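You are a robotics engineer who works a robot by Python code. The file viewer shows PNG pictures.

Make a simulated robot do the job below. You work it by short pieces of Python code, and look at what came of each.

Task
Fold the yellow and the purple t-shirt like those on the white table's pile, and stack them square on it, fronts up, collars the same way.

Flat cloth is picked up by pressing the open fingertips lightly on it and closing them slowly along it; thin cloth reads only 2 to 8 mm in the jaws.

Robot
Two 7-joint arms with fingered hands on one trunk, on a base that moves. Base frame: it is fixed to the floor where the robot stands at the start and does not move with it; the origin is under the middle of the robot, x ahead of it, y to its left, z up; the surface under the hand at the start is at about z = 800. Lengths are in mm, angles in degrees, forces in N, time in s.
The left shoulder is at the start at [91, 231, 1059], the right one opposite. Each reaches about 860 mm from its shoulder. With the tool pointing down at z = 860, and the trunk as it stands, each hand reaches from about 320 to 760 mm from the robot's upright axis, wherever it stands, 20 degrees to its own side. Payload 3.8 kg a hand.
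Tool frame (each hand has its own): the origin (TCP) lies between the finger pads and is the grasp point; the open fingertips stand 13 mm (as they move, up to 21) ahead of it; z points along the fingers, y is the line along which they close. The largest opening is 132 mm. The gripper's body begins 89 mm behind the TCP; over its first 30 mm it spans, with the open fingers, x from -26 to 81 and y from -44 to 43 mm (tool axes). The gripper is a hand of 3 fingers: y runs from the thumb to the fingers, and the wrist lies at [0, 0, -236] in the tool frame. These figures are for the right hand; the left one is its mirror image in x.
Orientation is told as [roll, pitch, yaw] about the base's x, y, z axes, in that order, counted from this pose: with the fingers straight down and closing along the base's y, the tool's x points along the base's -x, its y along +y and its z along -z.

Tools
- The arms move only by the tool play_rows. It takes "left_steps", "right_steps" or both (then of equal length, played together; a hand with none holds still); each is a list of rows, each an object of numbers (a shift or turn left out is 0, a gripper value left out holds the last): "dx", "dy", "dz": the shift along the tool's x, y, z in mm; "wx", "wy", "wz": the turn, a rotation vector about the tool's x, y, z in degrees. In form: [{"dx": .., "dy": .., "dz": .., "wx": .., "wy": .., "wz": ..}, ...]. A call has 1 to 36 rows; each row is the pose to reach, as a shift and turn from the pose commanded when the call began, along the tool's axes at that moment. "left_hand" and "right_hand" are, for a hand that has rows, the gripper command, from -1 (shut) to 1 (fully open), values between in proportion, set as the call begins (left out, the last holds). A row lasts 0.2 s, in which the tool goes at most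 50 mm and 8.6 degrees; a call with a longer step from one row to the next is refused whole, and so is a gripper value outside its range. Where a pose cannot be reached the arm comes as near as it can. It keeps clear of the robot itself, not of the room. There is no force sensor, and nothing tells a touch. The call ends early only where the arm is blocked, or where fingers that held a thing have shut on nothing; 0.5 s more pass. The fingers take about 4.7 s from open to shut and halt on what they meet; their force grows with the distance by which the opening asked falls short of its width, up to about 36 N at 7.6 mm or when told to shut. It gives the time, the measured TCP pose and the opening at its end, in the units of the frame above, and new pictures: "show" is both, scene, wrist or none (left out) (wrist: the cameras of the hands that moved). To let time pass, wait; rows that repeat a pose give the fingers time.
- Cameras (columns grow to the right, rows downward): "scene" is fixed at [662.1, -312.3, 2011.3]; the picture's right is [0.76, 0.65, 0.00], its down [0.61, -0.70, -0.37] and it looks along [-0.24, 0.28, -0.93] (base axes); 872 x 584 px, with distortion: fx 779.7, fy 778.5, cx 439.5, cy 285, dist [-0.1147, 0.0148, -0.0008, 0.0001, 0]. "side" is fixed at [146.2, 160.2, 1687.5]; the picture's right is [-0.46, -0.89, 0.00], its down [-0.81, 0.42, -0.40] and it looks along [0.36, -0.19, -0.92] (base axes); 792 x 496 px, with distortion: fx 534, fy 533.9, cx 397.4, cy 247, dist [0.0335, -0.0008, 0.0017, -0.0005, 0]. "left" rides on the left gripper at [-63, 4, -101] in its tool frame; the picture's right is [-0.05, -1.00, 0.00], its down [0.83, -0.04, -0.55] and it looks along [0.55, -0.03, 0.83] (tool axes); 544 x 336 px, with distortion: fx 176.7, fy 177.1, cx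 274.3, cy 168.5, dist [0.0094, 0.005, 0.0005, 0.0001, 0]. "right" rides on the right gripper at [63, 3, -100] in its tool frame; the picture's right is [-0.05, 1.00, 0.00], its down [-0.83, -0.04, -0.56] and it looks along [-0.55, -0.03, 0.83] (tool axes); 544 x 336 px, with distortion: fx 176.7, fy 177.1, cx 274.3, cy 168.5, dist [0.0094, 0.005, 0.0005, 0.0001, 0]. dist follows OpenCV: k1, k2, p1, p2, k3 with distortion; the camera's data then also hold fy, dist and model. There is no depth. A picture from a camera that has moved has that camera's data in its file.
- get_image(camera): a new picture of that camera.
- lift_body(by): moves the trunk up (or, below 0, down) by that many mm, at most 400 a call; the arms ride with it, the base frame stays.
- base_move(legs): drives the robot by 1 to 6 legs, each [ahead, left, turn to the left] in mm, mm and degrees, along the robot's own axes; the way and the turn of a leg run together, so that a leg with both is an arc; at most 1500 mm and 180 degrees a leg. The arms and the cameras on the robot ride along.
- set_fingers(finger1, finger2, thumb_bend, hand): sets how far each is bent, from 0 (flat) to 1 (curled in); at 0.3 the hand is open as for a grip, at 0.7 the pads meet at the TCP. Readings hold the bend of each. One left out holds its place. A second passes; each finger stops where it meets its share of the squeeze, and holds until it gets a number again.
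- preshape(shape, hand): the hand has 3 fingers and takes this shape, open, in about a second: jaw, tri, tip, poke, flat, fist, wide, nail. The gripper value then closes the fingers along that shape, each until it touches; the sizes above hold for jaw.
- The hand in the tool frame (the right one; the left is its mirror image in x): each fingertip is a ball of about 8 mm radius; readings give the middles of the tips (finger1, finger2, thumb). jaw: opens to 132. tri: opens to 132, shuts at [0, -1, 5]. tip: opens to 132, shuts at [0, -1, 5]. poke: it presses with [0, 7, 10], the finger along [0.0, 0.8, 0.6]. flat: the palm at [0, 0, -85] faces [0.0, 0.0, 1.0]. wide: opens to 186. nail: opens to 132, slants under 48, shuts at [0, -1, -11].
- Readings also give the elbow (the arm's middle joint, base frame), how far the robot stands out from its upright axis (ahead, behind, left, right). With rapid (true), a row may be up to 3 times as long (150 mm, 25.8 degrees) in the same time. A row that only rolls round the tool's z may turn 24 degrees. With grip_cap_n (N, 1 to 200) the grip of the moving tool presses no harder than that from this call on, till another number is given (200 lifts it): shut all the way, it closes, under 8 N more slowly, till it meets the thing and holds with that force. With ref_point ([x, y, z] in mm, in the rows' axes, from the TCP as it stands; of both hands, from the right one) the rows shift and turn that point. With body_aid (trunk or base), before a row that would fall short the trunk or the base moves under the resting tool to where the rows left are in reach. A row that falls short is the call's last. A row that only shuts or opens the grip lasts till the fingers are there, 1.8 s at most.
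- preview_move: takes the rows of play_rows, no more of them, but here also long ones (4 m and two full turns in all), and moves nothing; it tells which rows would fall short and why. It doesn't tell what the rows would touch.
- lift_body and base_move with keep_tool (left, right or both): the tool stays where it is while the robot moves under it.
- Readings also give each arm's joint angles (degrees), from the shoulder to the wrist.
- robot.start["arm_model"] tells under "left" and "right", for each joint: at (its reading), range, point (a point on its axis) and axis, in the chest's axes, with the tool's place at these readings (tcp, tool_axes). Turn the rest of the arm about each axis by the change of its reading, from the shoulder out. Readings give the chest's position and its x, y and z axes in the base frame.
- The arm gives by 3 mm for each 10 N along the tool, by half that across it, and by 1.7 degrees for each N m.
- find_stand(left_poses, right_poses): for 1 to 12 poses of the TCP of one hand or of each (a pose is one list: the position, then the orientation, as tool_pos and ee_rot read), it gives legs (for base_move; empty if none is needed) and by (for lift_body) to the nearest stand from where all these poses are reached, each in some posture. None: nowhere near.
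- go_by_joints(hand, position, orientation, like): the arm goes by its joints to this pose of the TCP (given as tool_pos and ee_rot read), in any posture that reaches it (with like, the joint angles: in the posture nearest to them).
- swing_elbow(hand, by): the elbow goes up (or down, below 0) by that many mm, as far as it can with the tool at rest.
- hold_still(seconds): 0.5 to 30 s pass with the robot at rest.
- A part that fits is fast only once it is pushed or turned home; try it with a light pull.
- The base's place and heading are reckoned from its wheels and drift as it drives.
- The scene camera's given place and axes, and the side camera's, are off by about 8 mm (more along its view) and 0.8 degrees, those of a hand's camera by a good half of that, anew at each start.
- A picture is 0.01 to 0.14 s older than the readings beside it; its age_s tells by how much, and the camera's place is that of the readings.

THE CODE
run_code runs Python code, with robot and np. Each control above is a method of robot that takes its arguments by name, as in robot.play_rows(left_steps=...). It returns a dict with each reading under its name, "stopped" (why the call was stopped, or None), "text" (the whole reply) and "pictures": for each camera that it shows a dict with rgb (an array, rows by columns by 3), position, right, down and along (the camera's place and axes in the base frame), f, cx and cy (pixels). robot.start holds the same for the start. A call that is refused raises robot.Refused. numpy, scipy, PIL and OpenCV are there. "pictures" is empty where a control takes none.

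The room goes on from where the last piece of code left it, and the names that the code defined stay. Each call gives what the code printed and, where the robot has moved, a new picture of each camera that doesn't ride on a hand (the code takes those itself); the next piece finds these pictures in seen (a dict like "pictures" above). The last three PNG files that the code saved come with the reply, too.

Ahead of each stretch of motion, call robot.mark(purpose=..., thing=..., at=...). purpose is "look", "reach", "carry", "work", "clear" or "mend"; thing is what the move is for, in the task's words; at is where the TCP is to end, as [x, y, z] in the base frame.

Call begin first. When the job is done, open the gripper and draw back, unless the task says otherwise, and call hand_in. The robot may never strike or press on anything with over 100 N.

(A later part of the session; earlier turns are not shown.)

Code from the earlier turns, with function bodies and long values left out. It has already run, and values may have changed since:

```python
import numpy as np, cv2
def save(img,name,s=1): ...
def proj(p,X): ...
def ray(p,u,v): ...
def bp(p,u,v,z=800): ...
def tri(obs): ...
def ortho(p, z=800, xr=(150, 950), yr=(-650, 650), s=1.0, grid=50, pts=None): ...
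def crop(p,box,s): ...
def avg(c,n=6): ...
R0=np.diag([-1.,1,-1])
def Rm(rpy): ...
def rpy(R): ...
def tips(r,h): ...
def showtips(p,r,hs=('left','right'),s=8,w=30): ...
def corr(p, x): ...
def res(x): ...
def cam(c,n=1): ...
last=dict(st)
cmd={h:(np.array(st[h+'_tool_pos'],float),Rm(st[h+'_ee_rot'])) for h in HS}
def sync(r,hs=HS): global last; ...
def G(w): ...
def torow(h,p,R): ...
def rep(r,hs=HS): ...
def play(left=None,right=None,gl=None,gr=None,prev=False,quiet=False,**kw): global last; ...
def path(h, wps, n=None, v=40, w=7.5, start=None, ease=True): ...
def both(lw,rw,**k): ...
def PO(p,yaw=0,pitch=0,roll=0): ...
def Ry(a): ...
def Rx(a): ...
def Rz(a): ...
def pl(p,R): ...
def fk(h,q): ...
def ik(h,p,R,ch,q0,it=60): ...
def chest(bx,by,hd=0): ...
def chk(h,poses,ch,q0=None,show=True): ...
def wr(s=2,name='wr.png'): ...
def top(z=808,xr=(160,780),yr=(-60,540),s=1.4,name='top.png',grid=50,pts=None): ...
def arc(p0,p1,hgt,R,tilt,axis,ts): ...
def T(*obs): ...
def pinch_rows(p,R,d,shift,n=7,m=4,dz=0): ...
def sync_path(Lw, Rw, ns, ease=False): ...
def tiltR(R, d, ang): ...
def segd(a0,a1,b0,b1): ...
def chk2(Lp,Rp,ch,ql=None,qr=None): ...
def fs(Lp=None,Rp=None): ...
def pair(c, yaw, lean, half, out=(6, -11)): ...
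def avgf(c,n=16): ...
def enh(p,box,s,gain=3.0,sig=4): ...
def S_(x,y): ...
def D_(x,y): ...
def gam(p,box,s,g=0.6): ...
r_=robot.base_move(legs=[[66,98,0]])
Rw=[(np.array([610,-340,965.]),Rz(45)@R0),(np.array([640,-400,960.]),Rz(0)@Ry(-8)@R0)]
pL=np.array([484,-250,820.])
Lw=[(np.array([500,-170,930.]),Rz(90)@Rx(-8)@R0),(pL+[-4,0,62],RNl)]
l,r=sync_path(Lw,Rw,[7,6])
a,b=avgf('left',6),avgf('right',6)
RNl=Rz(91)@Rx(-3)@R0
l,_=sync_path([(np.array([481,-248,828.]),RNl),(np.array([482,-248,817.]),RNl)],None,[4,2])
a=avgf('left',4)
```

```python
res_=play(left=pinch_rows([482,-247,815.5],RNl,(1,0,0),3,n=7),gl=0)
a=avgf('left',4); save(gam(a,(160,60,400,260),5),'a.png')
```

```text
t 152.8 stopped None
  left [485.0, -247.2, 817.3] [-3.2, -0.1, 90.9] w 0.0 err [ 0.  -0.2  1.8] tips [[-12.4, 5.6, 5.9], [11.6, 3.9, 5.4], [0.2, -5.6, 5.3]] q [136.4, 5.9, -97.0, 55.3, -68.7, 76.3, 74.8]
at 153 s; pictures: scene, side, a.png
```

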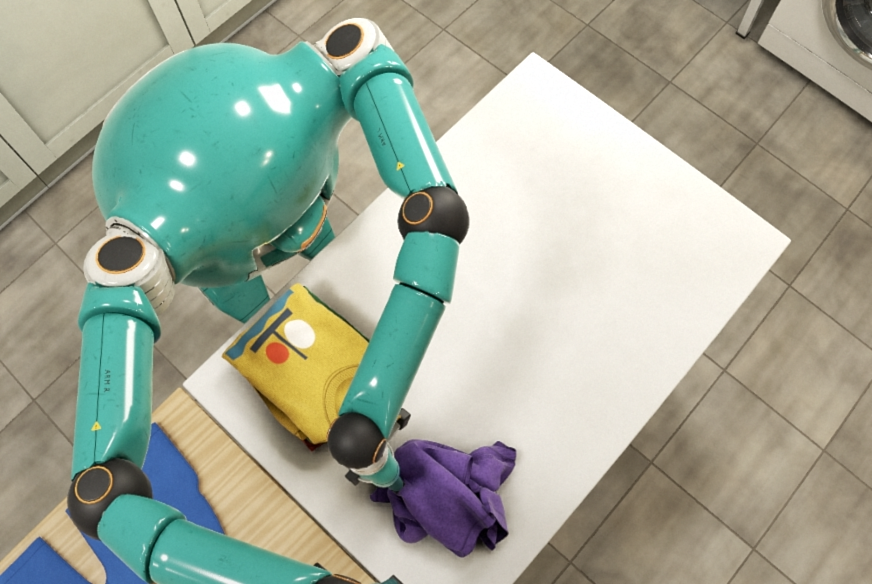

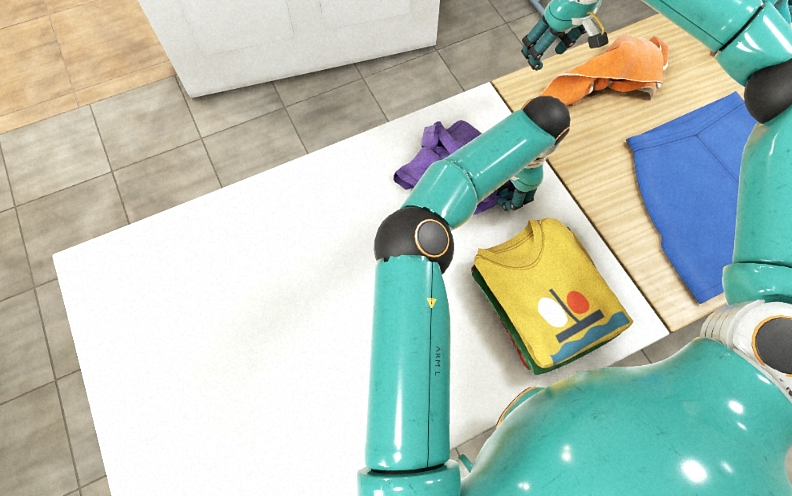

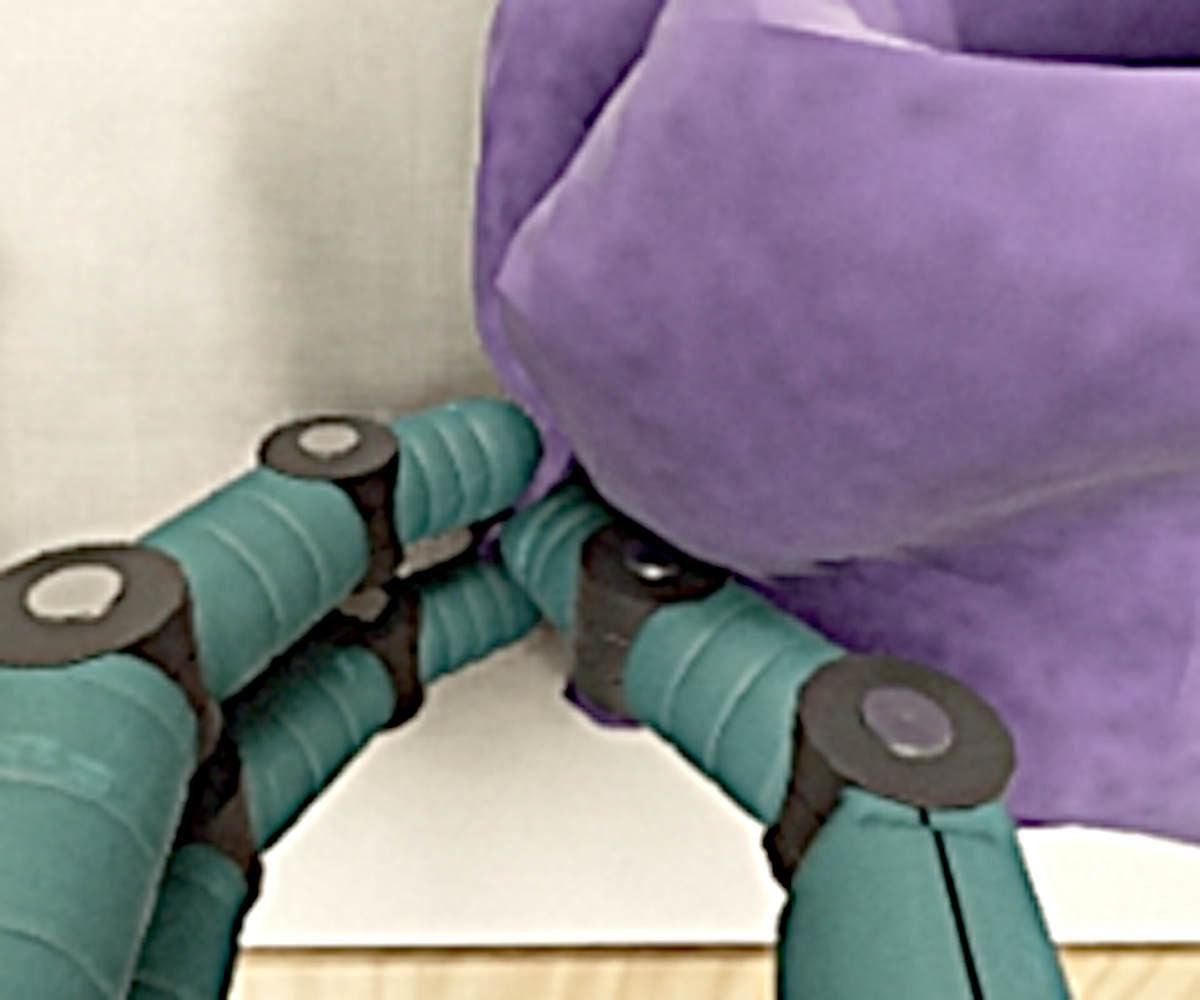

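```python
robot.mark(purpose='work',thing='purple t-shirt, draw the near sleeve out',at=[445,-110,890])
Lw=[(np.array([468,-240,845.]),Rz(82)@R0),(np.array([440,-185,885.]),Rz(50)@R0),(np.array([440,-115,890.]),Rz(15)@Ry(-8)@R0)]
Rw=[(np.array([650,-370,955.]),Rz(-8)@Ry(-8)@R0),(np.array([668,-290,945.]),Rz(-20)@Ry(-9)@R0),(np.array([678,-195,925.]),Rz(-30)@Ry(-10)@R0)]
l,r=sync_path(Lw,Rw,[4,5,5])
chk2(l[3::5],r[3::5],chest(*last['robot x, y, heading']))
_=play(left=l,right=r,prev=True)
res_=play(left=l,right=r)
a,b=avgf('left',4),avgf('right',6)
save(np.vstack([a['rgb'],b['rgb']]),'wr.png',2)
save(gam(b,(170,0,400,200),5),'a.png')
```

```text
[ 468. -240.  845.] [ 650. -370.  955.] e 0 0 d 194 [138.   9. -94.  60. -66.  79.  68.] [127.  69. -83.  67.  99. -92. -55.]
   [ 440. -185.  885.] [ 668. -290.  945.] e 0 0 d 179 [140.  23. -89.  81. -68.  81.  44.] [129.  59. -84.  64.  97. -91. -36.]
   [ 440. -115.  890.] [ 678. -195.  925.] e 0 0 d 178 [140.  34. -89. 100. -77.  81.  17.] [130.  45. -86.  57.  95. -91. -20.]
every row is in reach
left fingertips at the last pose, as now bent (base frame): [[450.0, -106.0, 886.0], [428.0, -115.0, 882.0], [442.0, -120.0, 885.0]]
right fingertips at the last pose, as now bent (base frame): [[681.0, -167.0, 918.0], [702.0, -179.0, 921.0], [665.0, -219.0, 921.0]]
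t 156.8 stopped None
  left [440.2, -116.1, 890.2] [-0.1, -7.9, 14.9] w 0.0 err [ 0.2 -1.1  0.2] tips [[-12.7, 4.5, 4.5], [11.6, 3.9, 5.4], [0.0, -3.7, 4.2]] q [140.0, 34.4, -89.4, 98.5, -76.6, 80.8, 16.2]
  right [677.9, -195.1, 924.7] [0.2, -10.0, -30.1] w 35.1 err [-0.1 -0.1 -0.3] tips [[12.5, 26.1, 4.4], [-11.5, 26.5, 6.2], [0.4, -27.0, 4.2]] q [129.4, 43.6, -84.6, 54.5, 94.6, -90.9, -20.5]
at 158 s; pictures: scene, side, wr.png, a.png
```

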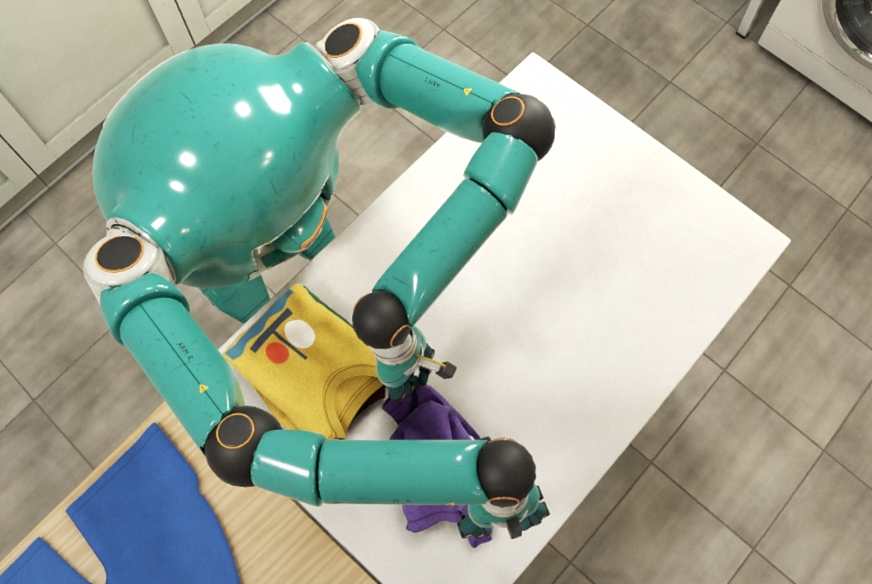

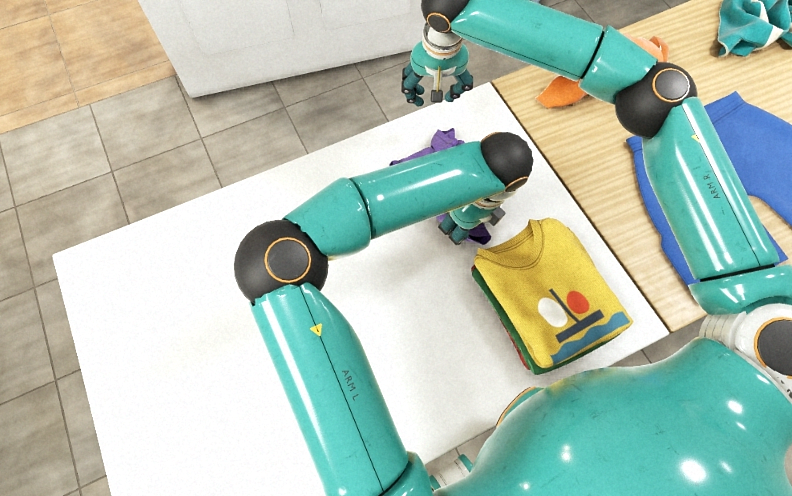

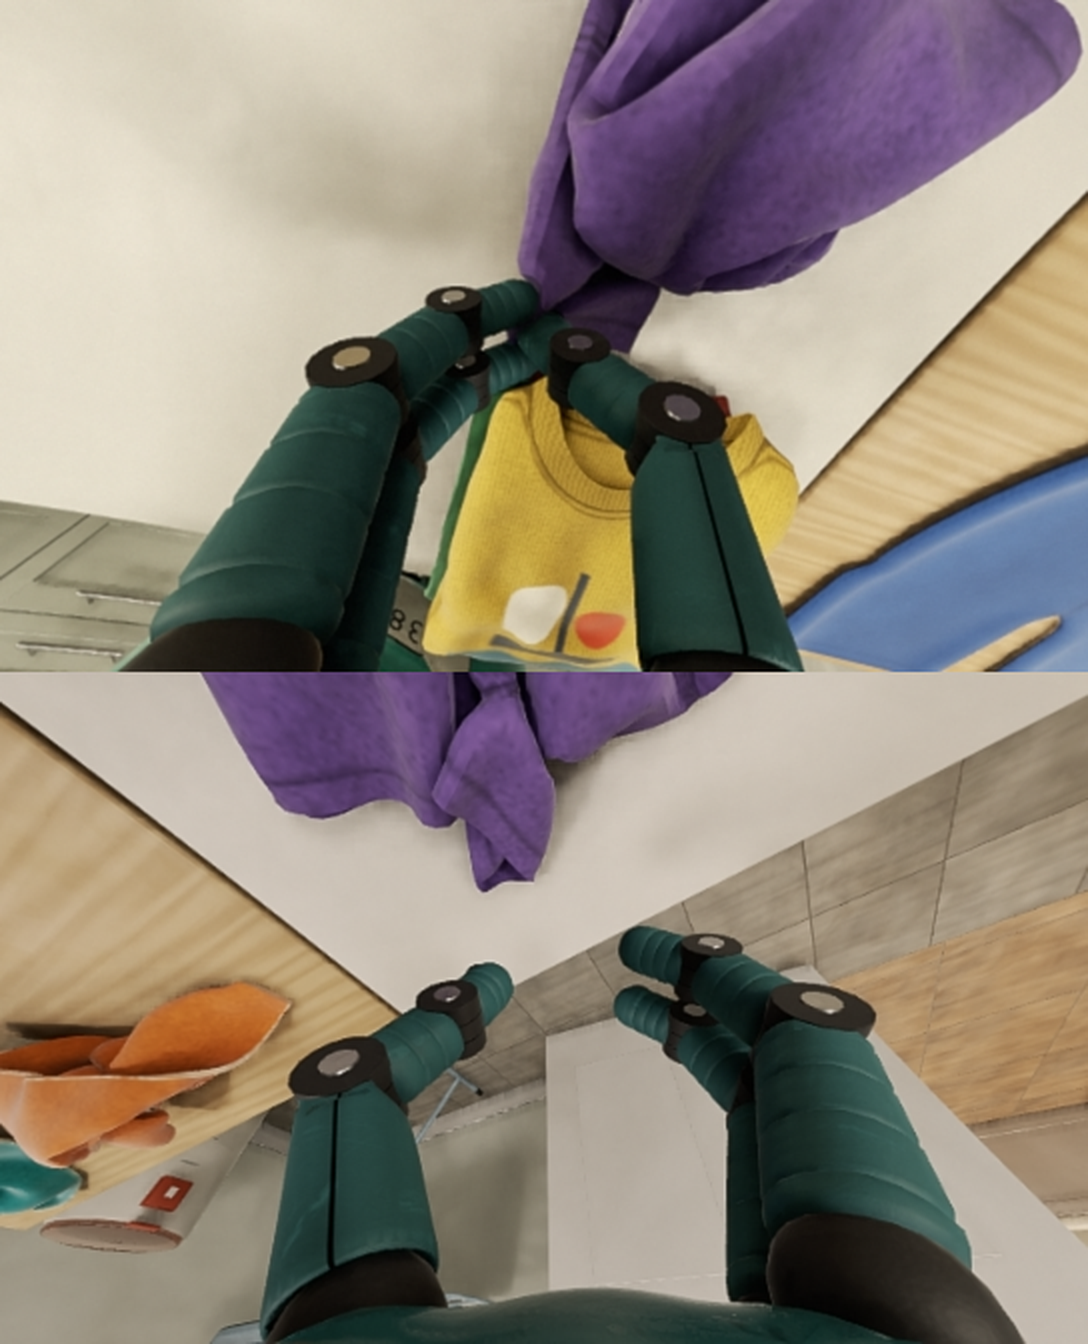

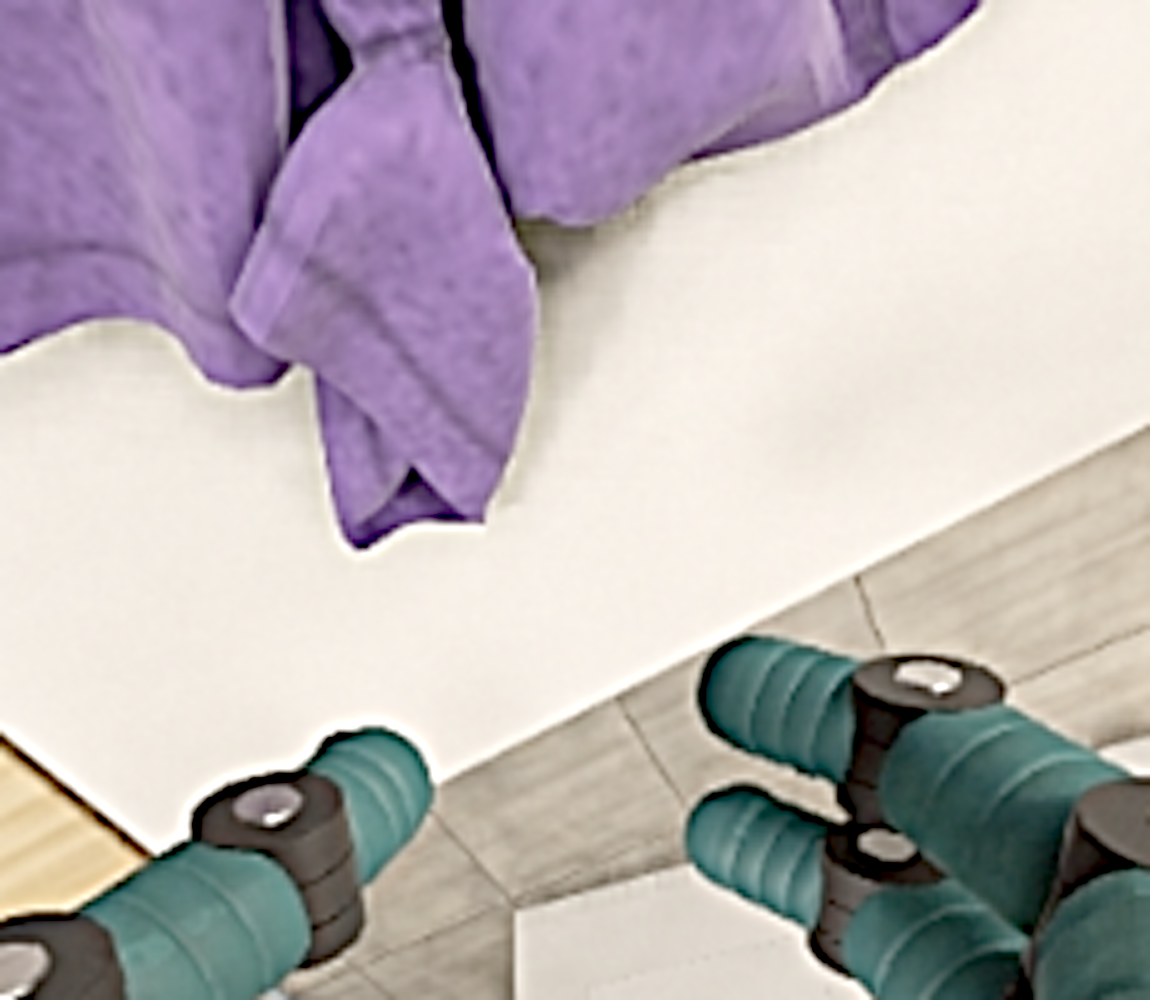

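```python
p,q=cam('scene',4),cam('side',4)
save(np.hstack([crop(p,(440,490,530,570),9),crop(q,(410,110,490,170),12)]),'a.png')
save(ortho(b,z=822,xr=(590,740),yr=(-280,-110),s=5,grid=20,pts=tips(last,'right')),'b.png')
```

```text
at 162 s; pictures: a.png, b.png
```

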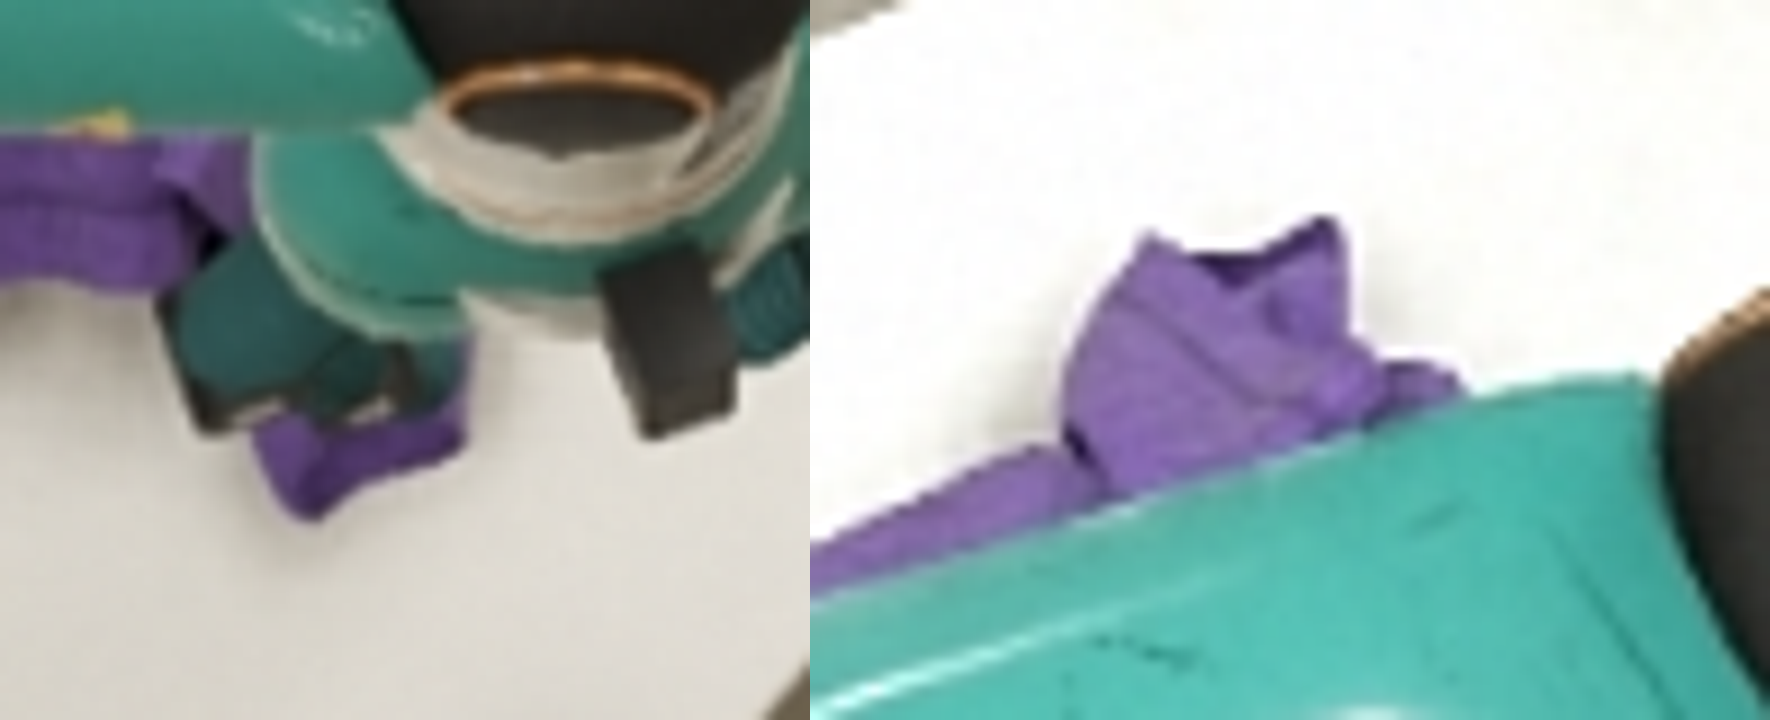

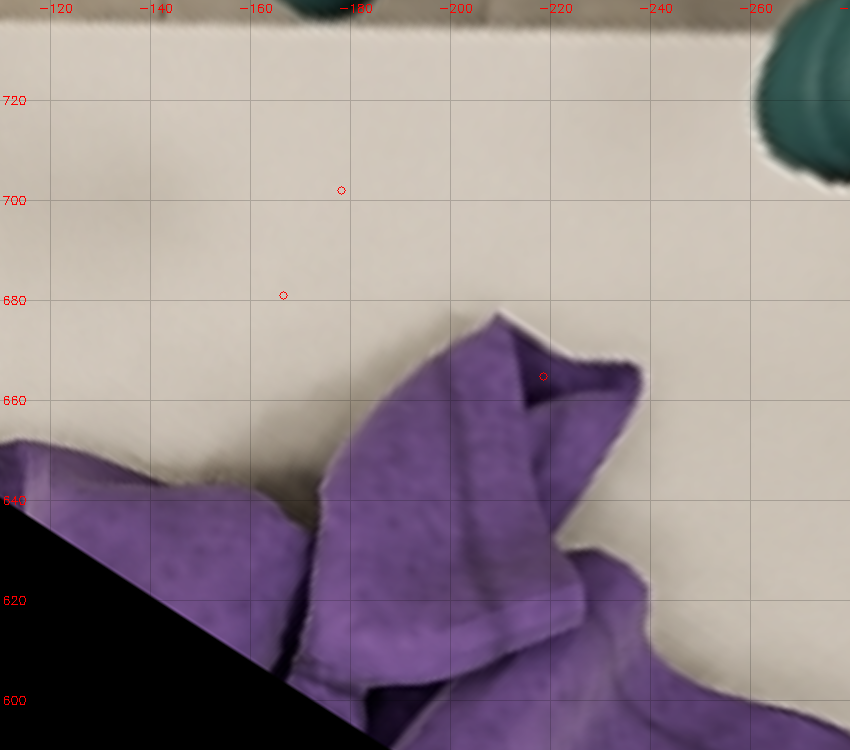

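```python
print(cmd)
a,b=wr()
```

```text
{'left': (array([ 440., -115.,  890.]), array([[-1. , -0.3,  0.1],
       [-0.3,  1. ,  0. ],
       [-0.1,  0. , -1. ]])), 'right': (array([ 678., -195.,  925.]), array([[-0.9,  0.5,  0.2],
       [ 0.5,  0.9, -0.1],
       [-0.2,  0. , -1. ]]))}
at 164 s; pictures: wr.png
```

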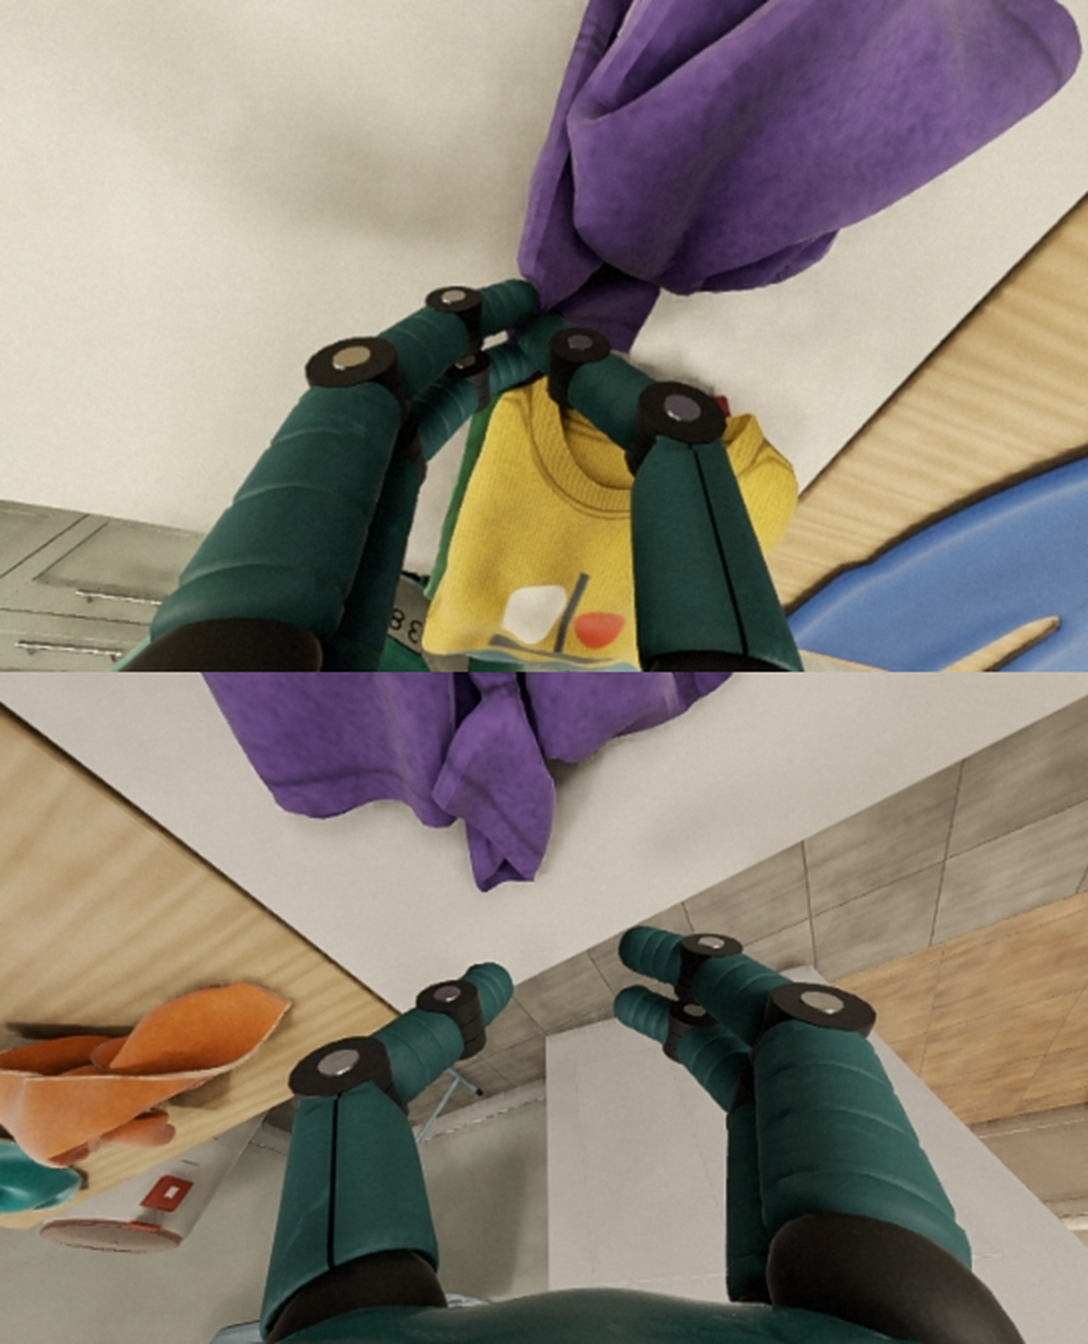

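```python
b=avgf('right',12)
save(gam(b,(170,0,340,140),7),'a.png')
p,q=avgf('scene',8),avgf('side',8)
save(np.hstack([ortho(p,820,(400,760),(-360,0),2.2,50),ortho(q,820,(400,760),(-360,0),2.2,50)]),'b.png')
bb=dict(b); bb['rgb']=np.clip(255*(b['f32']/255)**0.6*1.1,0,255).astype(np.uint8)
save(np.hstack([ortho(bb,z,(590,720),(-280,-140),5,10) for z in (812,828)]),'c.png')
print(last['right_tool_pos'],last['right_ee_rot'],last['right_fingertips'],last['right_joint angles'],last['left_joint angles'])
print(tips(last,'right'))
```

```text
[677.9, -195.1, 924.7] [0.2, -10.0, -30.1] [[12.5, 26.1, 4.4], [-11.5, 26.5, 6.2], [0.4, -27.0, 4.2]] [129.4, 43.6, -84.6, 54.5, 94.6, -90.9, -20.5] [140.0, 34.4, -89.4, 98.5, -76.6, 80.8, 16.2]
[[ 681.  -166.7  918.3]
 [ 701.9 -178.4  920.7]
 [ 664.7 -218.6  920.4]]
at 171 s; pictures: a.png, b.png, c.png
```

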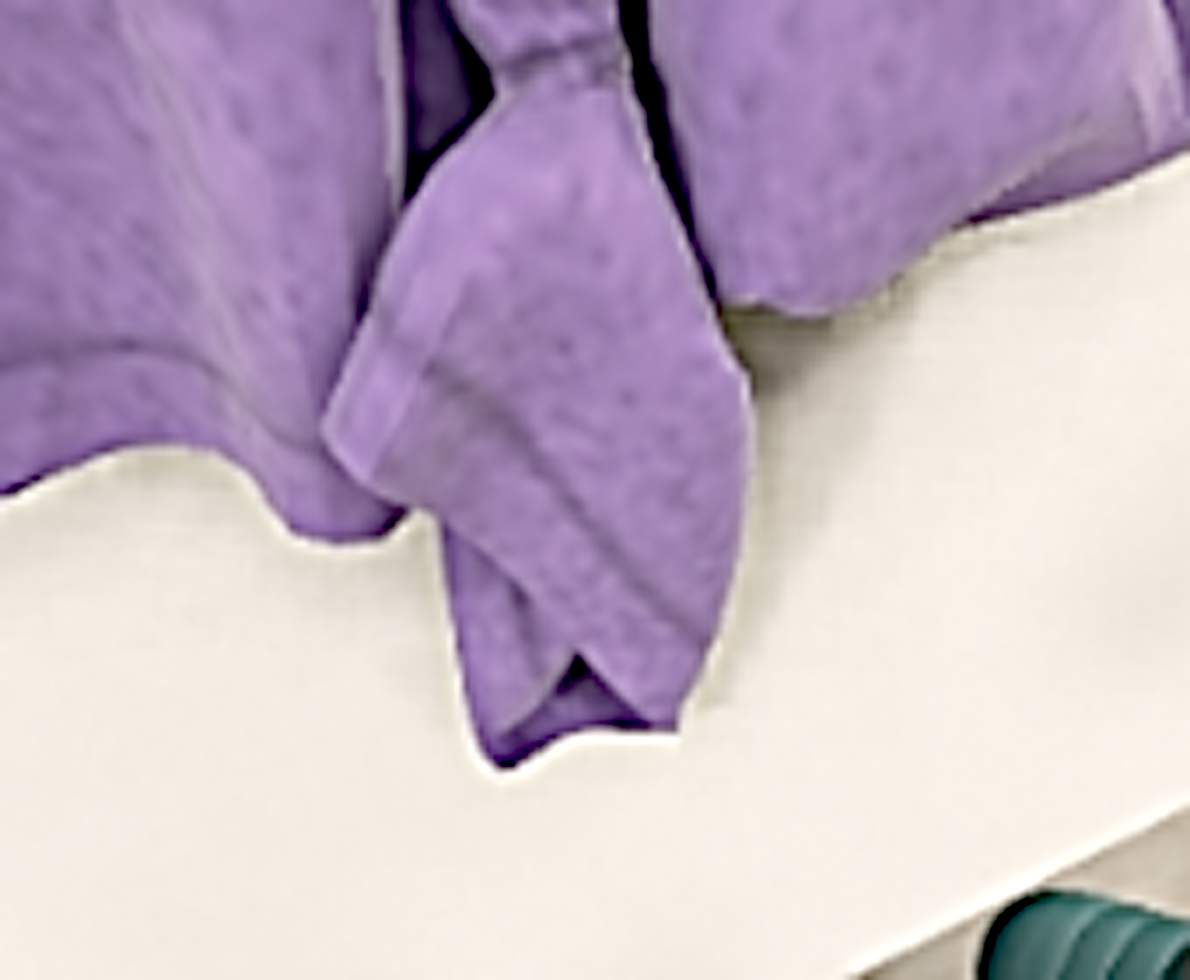

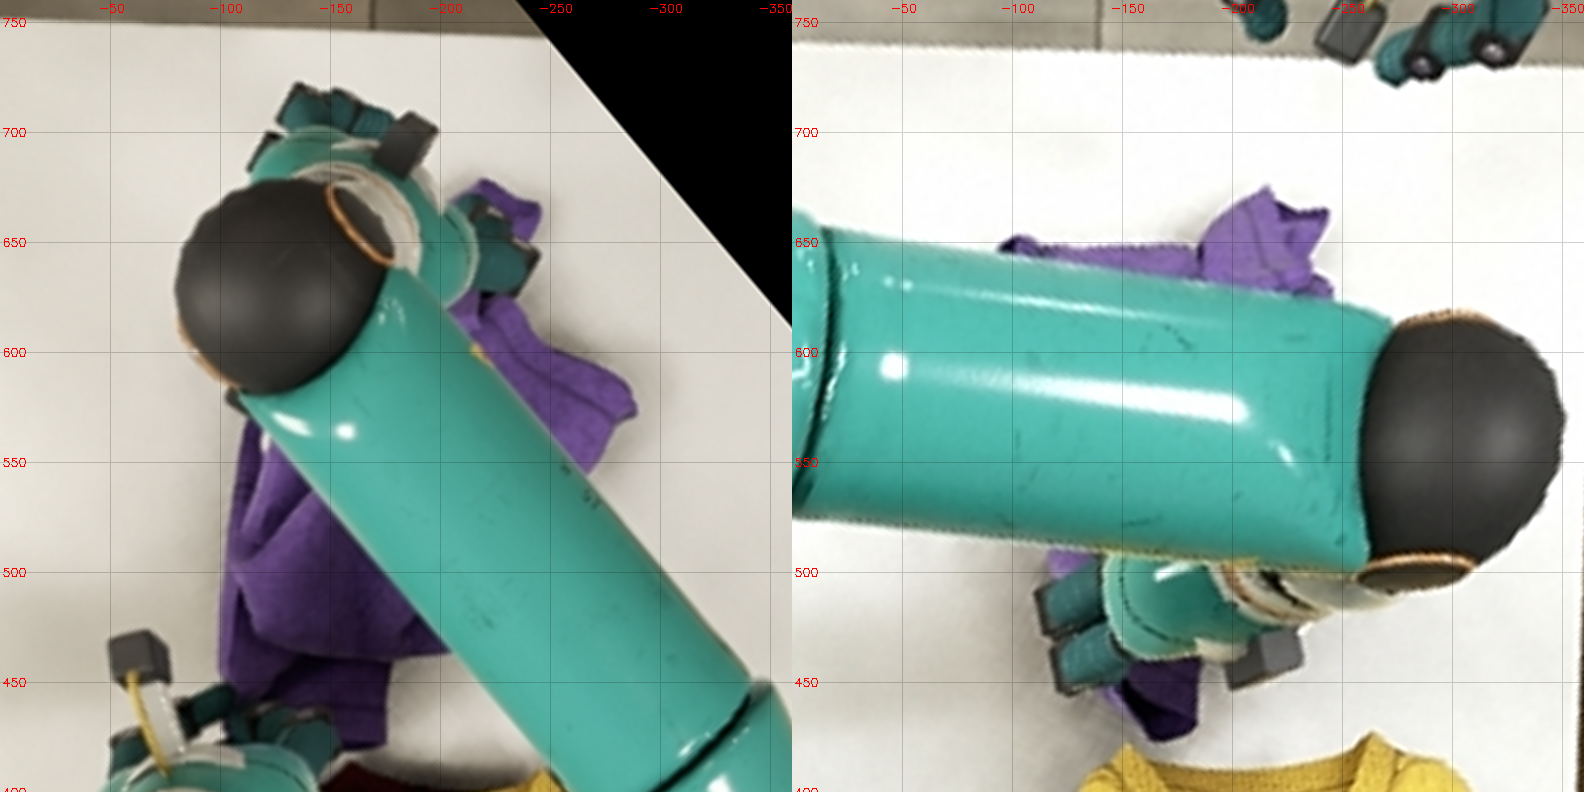

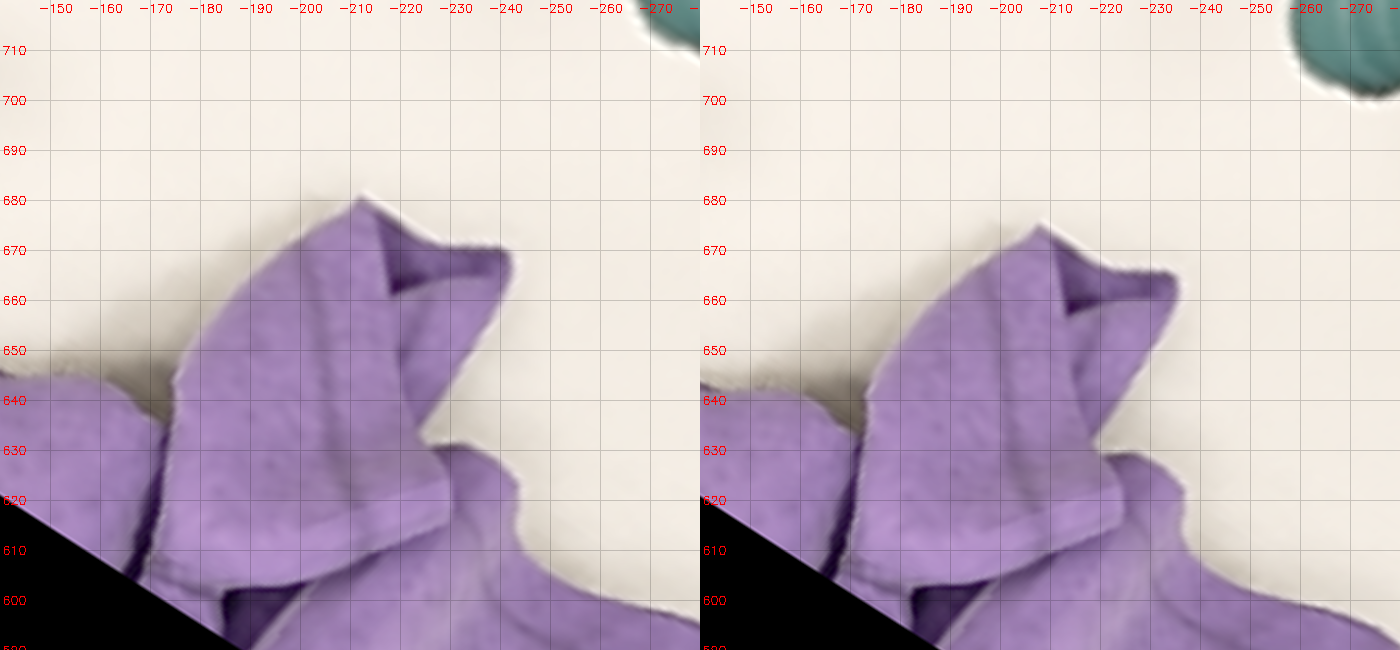

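```python
Rr=Rz(-40)@Ry(-10)@R0
d=Rz(-40)@np.array([0,1.,0])
pg=np.array([665.,-196,817.5])
rows=path('right',[(pg+[3,1,35],Rr),(pg,Rr)],v=25)
print(len(rows),d)
play(right=rows,prev=True)
for s in (-23,23): print(pg+d*s)
```

```text
6 [0.6 0.8 0. ]
every row is in reach
right fingertips at the last pose, as now bent (base frame): [[673.0, -169.0, 811.0], [691.0, -185.0, 814.0], [648.0, -217.0, 814.0]]
[ 650.2 -213.6  817.5]
[ 679.8 -178.4  817.5]
at 171 s; pictures: scene, side
```

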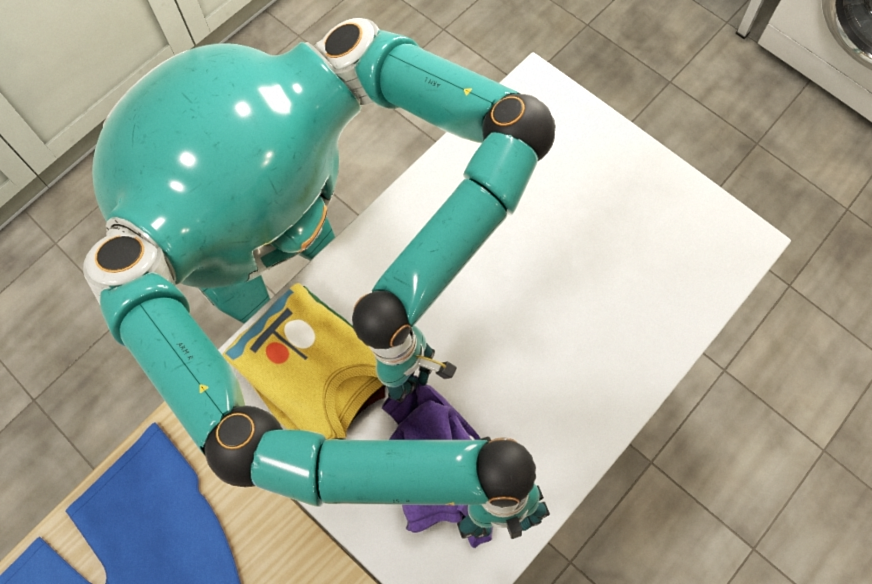

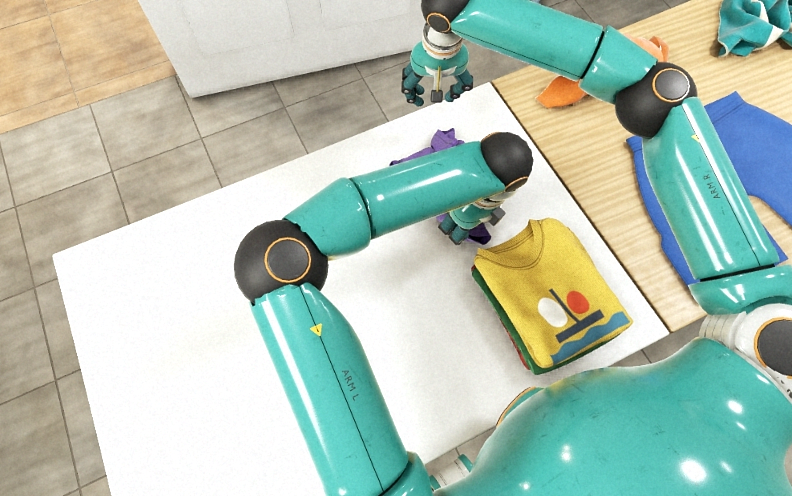

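```python
pg=np.array([664.,-197,819.5])
robot.mark(purpose='reach',thing='purple t-shirt, far sleeve cuff',at=[660,-202,819])
rows=path('right',[(pg+[3,1,35],Rr),(pg,Rr)],v=25)
r=play(right=rows,gr=30)
b1=cam('right')
r=play(right=pinch_rows(pg,Rr,-d,6,n=7,m=4),gr=0)
b2=cam('right')
save(np.vstack([crop(b1,(140,40,420,220),4),crop(b2,(140,40,420,220),4)]),'a.png')
```

```text
t 172.3 stopped None
  right [663.7, -196.4, 819.5] [0.1, -10.3, -40.0] w 30.2 err [-0.3  0.6  0. ] tips [[12.3, 23.1, 4.6], [-12.1, 23.2, 5.8], [0.3, -24.2, 4.1]] q [121.3, 44.6, -88.4, 63.5, 91.2, -82.1, -3.7]
t 174.3 stopped None
  right [660.2, -201.2, 820.2] [0.2, -10.3, -40.0] w 0.0 err [0.1 0.4 0.7] tips [[11.7, 5.4, 6.8], [-12.0, 4.0, 7.3], [-0.1, -7.6, 5.1]] q [121.2, 45.9, -88.3, 65.3, 91.1, -82.1, -3.2]
at 174 s; pictures: scene, side, a.png
```

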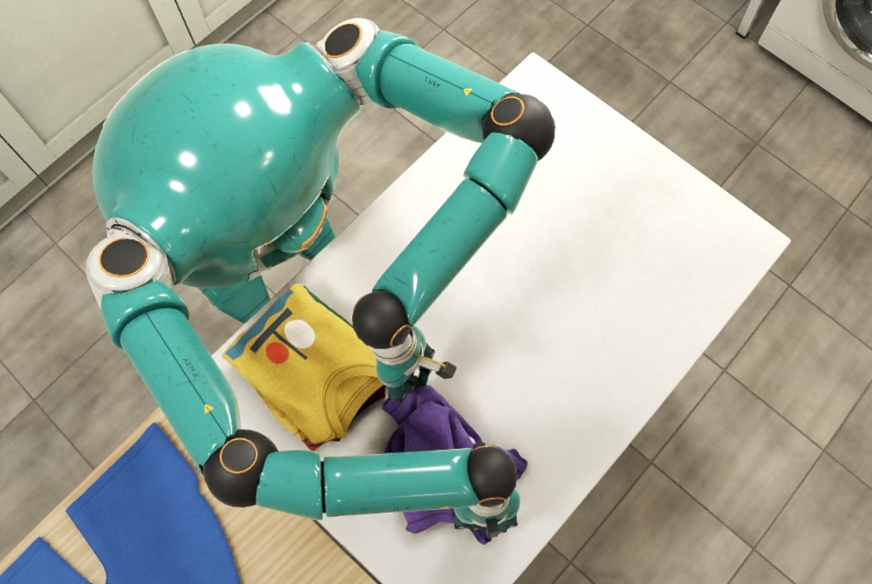

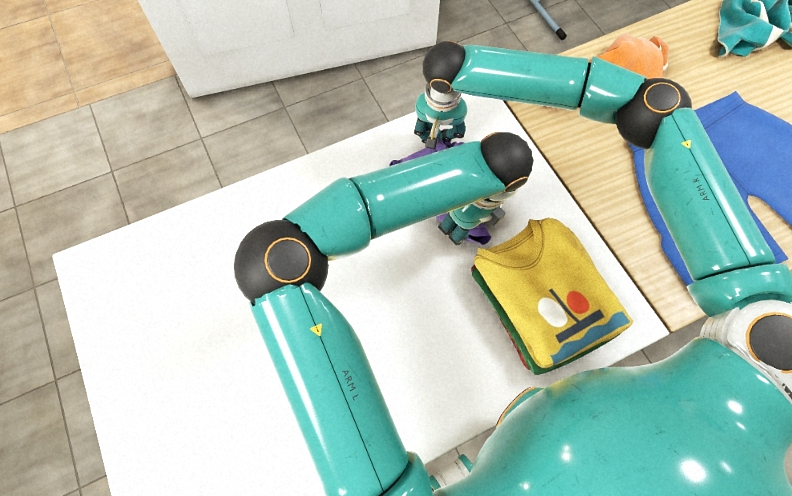

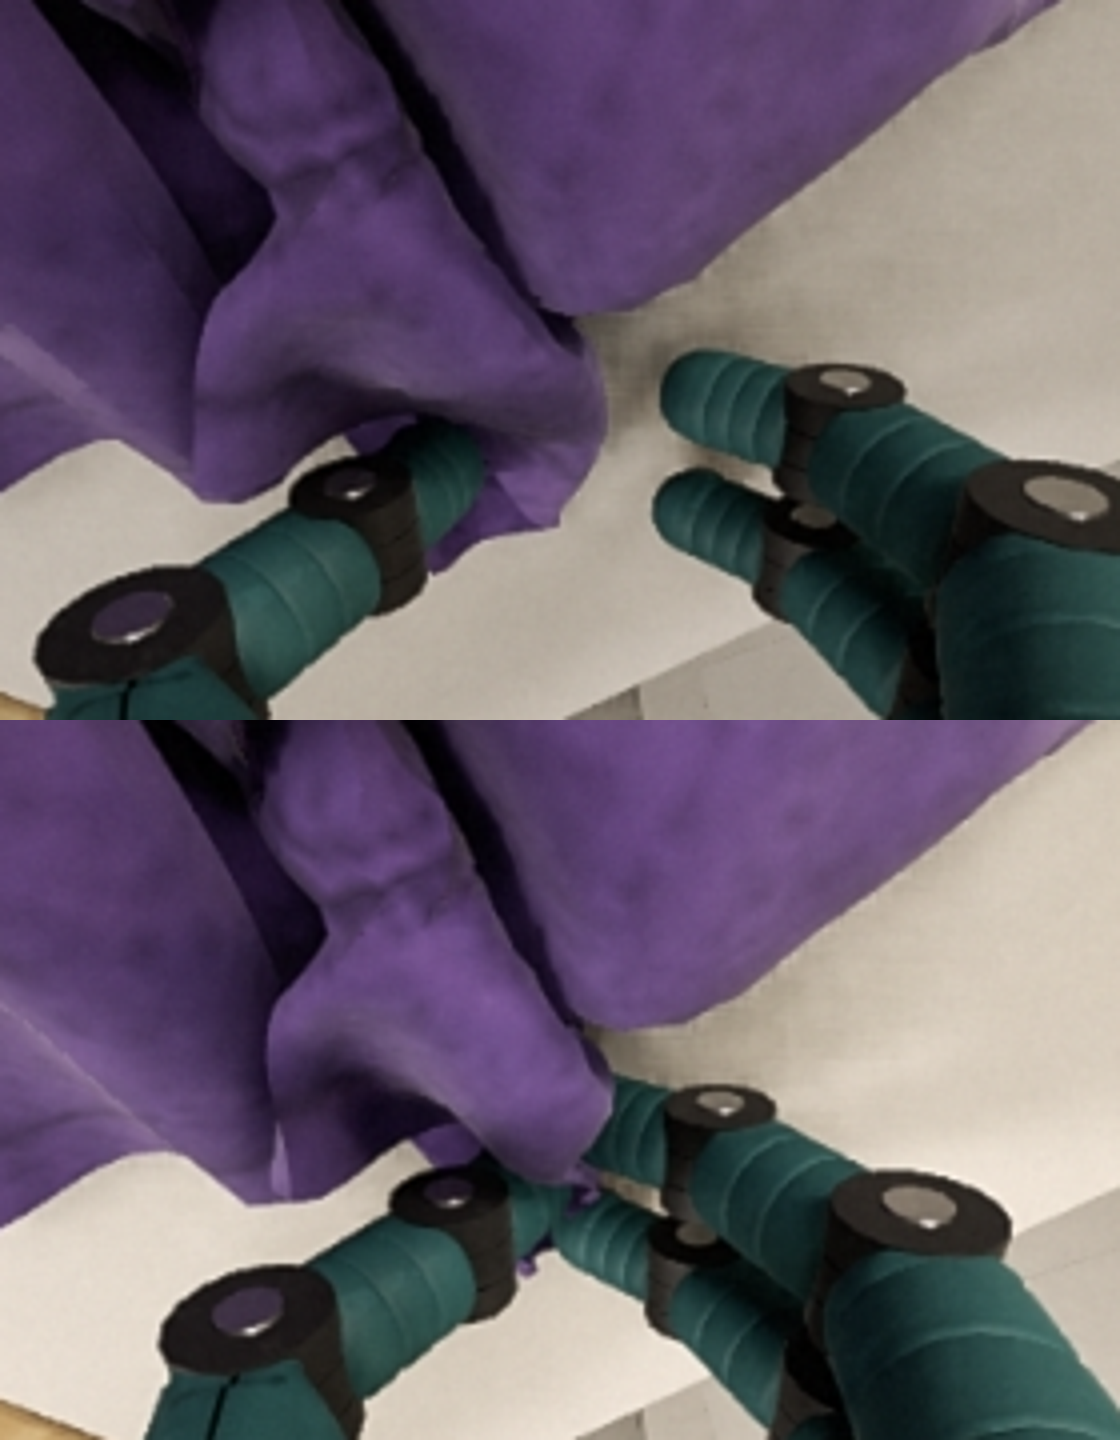

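```python
def H_(p,yaw,dirdeg,ang):
    d=Rz(dirdeg)@np.array([1.,0,0]); return (np.array(p,float),tiltR(Rz(yaw)@R0,d,ang))
Lw=[H_((435,-90,915),10,195,8),H_((410,0,965),-5,170,10),H_((410,110,1040),-25,175,15),H_((460,200,1130),-50,180,30),H_((550,250,1220),-78,180,48),H_((590,265,1290),-90,180,58)]
Rw=[H_((675,-150,900),-35,165,16),H_((700,-70,965),-30,190,30),H_((700,-55,1040),-40,195,38),H_((680,-90,1130),-58,190,46),H_((620,-145,1220),-80,185,53),H_((590,-185,1290),-90,180,58)]
ch=chest(-10,-59,0.7)
chk2(Lw,Rw,ch)
print([round(np.linalg.norm(a[0]-b[0])) for a,b in zip(Lw,Rw)])
L,R=sync_path(Lw,Rw,[4,4,5,6,6,4])
play(left=L,right=R,prev=True)
```

```text
[435. -90. 915.] [ 675. -150.  900.] e 0 0 d 171 [142.  40. -88. 104. -75.  83.  12.] [128.  44. -86.  67.  90. -83.  -3.]
   [410.   0. 965.] [700. -70. 965.] e 0 0 d 221 [143.  60. -82. 120. -72.  85.  -5.] [133.  41. -83.  69.  84. -74.  -0.]
   [ 410.  110. 1040.] [ 700.  -55. 1040.] e 0 0 d 282 [146.  80. -75. 124. -67.  95. -38.] [137.  44. -81.  71.  82. -72.  12.]
   [ 460.  200. 1130.] [ 680.  -90. 1130.] e 0 0 d 344 [148.  91. -70. 116. -76. 100. -82.] [144.  51. -79.  79.  79. -76.  32.]
   [ 550.  250. 1220.] [ 620. -145. 1220.] e 0 0 d 406 [ 148.   90.  -68.  101.  -92.   92. -125.] [152.  61. -76.  91.  78. -85.  55.]
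   [ 590.  265. 1290.] [ 590. -185. 1290.] e 0 0 d 450 [ 150.   86.  -67.   90.  -98.   87. -144.] [159.  64. -74.  91.  77. -92.  59.]
[248, 298, 334, 364, 401, 450]
every row is in reach
left fingertips at the last pose, as now bent (base frame): [[597.0, 252.0, 1293.0], [596.0, 276.0, 1291.0], [591.0, 264.0, 1285.0]]
right fingertips at the last pose, as now bent (base frame): [[596.0, -173.0, 1291.0], [596.0, -197.0, 1289.0], [590.0, -185.0, 1284.0]]
at 176 s; pictures: scene, side
```

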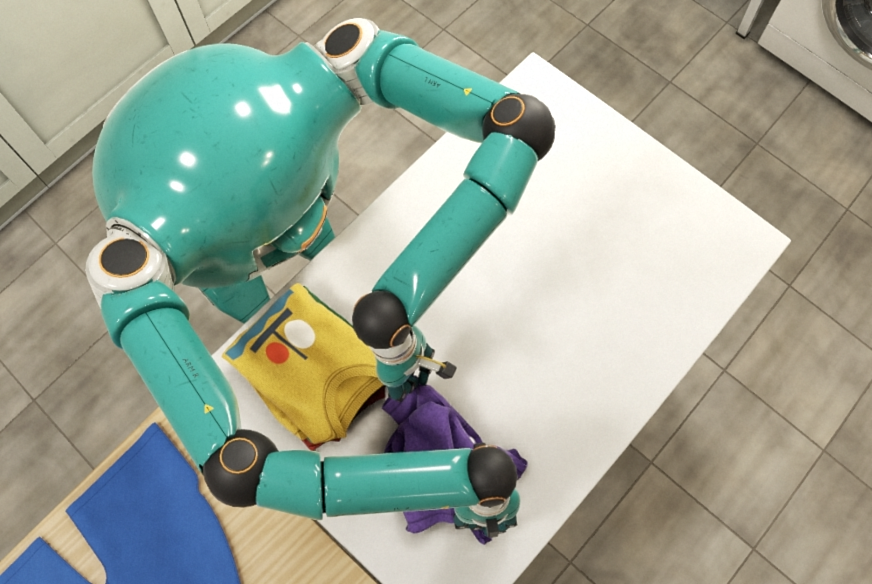

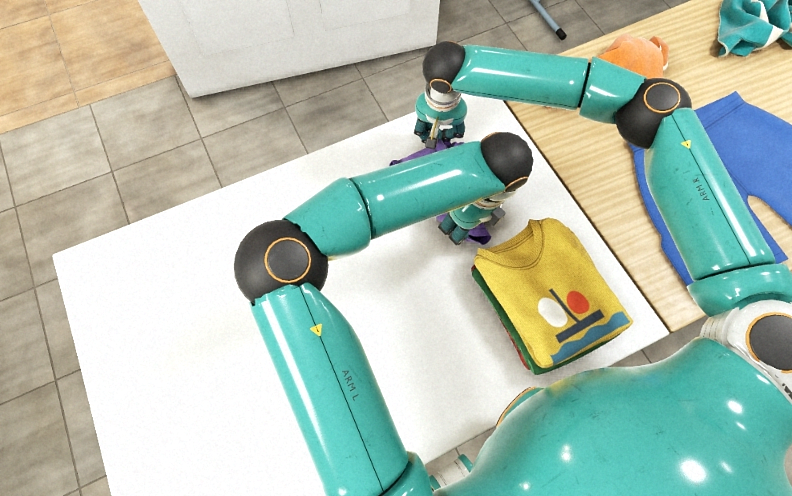

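```python
print([ (j['range']) for j in robot.start['arm_model']['left']['joints']] if 'joints' in robot.start['arm_model']['left'] else robot.start['arm_model']['left'].keys())
robot.mark(purpose='carry',thing='purple t-shirt, lift it open by both cuffs',at=[410,110,1040])
r=play(left=L[:13],right=R[:13])
a,b=wr()
```

```text
dict_keys(['at', 'range', 'point', 'axis', 'slides', 'tcp', 'tool_axes'])
t 179.0 stopped None
  left [408.7, 109.7, 1040.3] [5.2, -14.1, -25.8] w 0.0 err [-1.3 -0.3  0.3] tips [[-12.7, 4.5, 4.5], [11.6, 3.9, 5.4], [0.0, -3.7, 4.2]] q [146.1, 80.2, -75.6, 123.0, -67.0, 94.4, -39.1]
  right [700.0, -55.1, 1040.1] [32.9, -20.7, -46.3] w 0.0 err [ 0.  -0.1  0.1] tips [[11.9, 4.0, 4.4], [-11.0, 0.8, 4.6], [0.2, -4.8, 4.2]] q [137.2, 43.0, -80.5, 70.0, 82.0, -71.7, 11.4]
at 179 s; pictures: scene, side, wr.png
```

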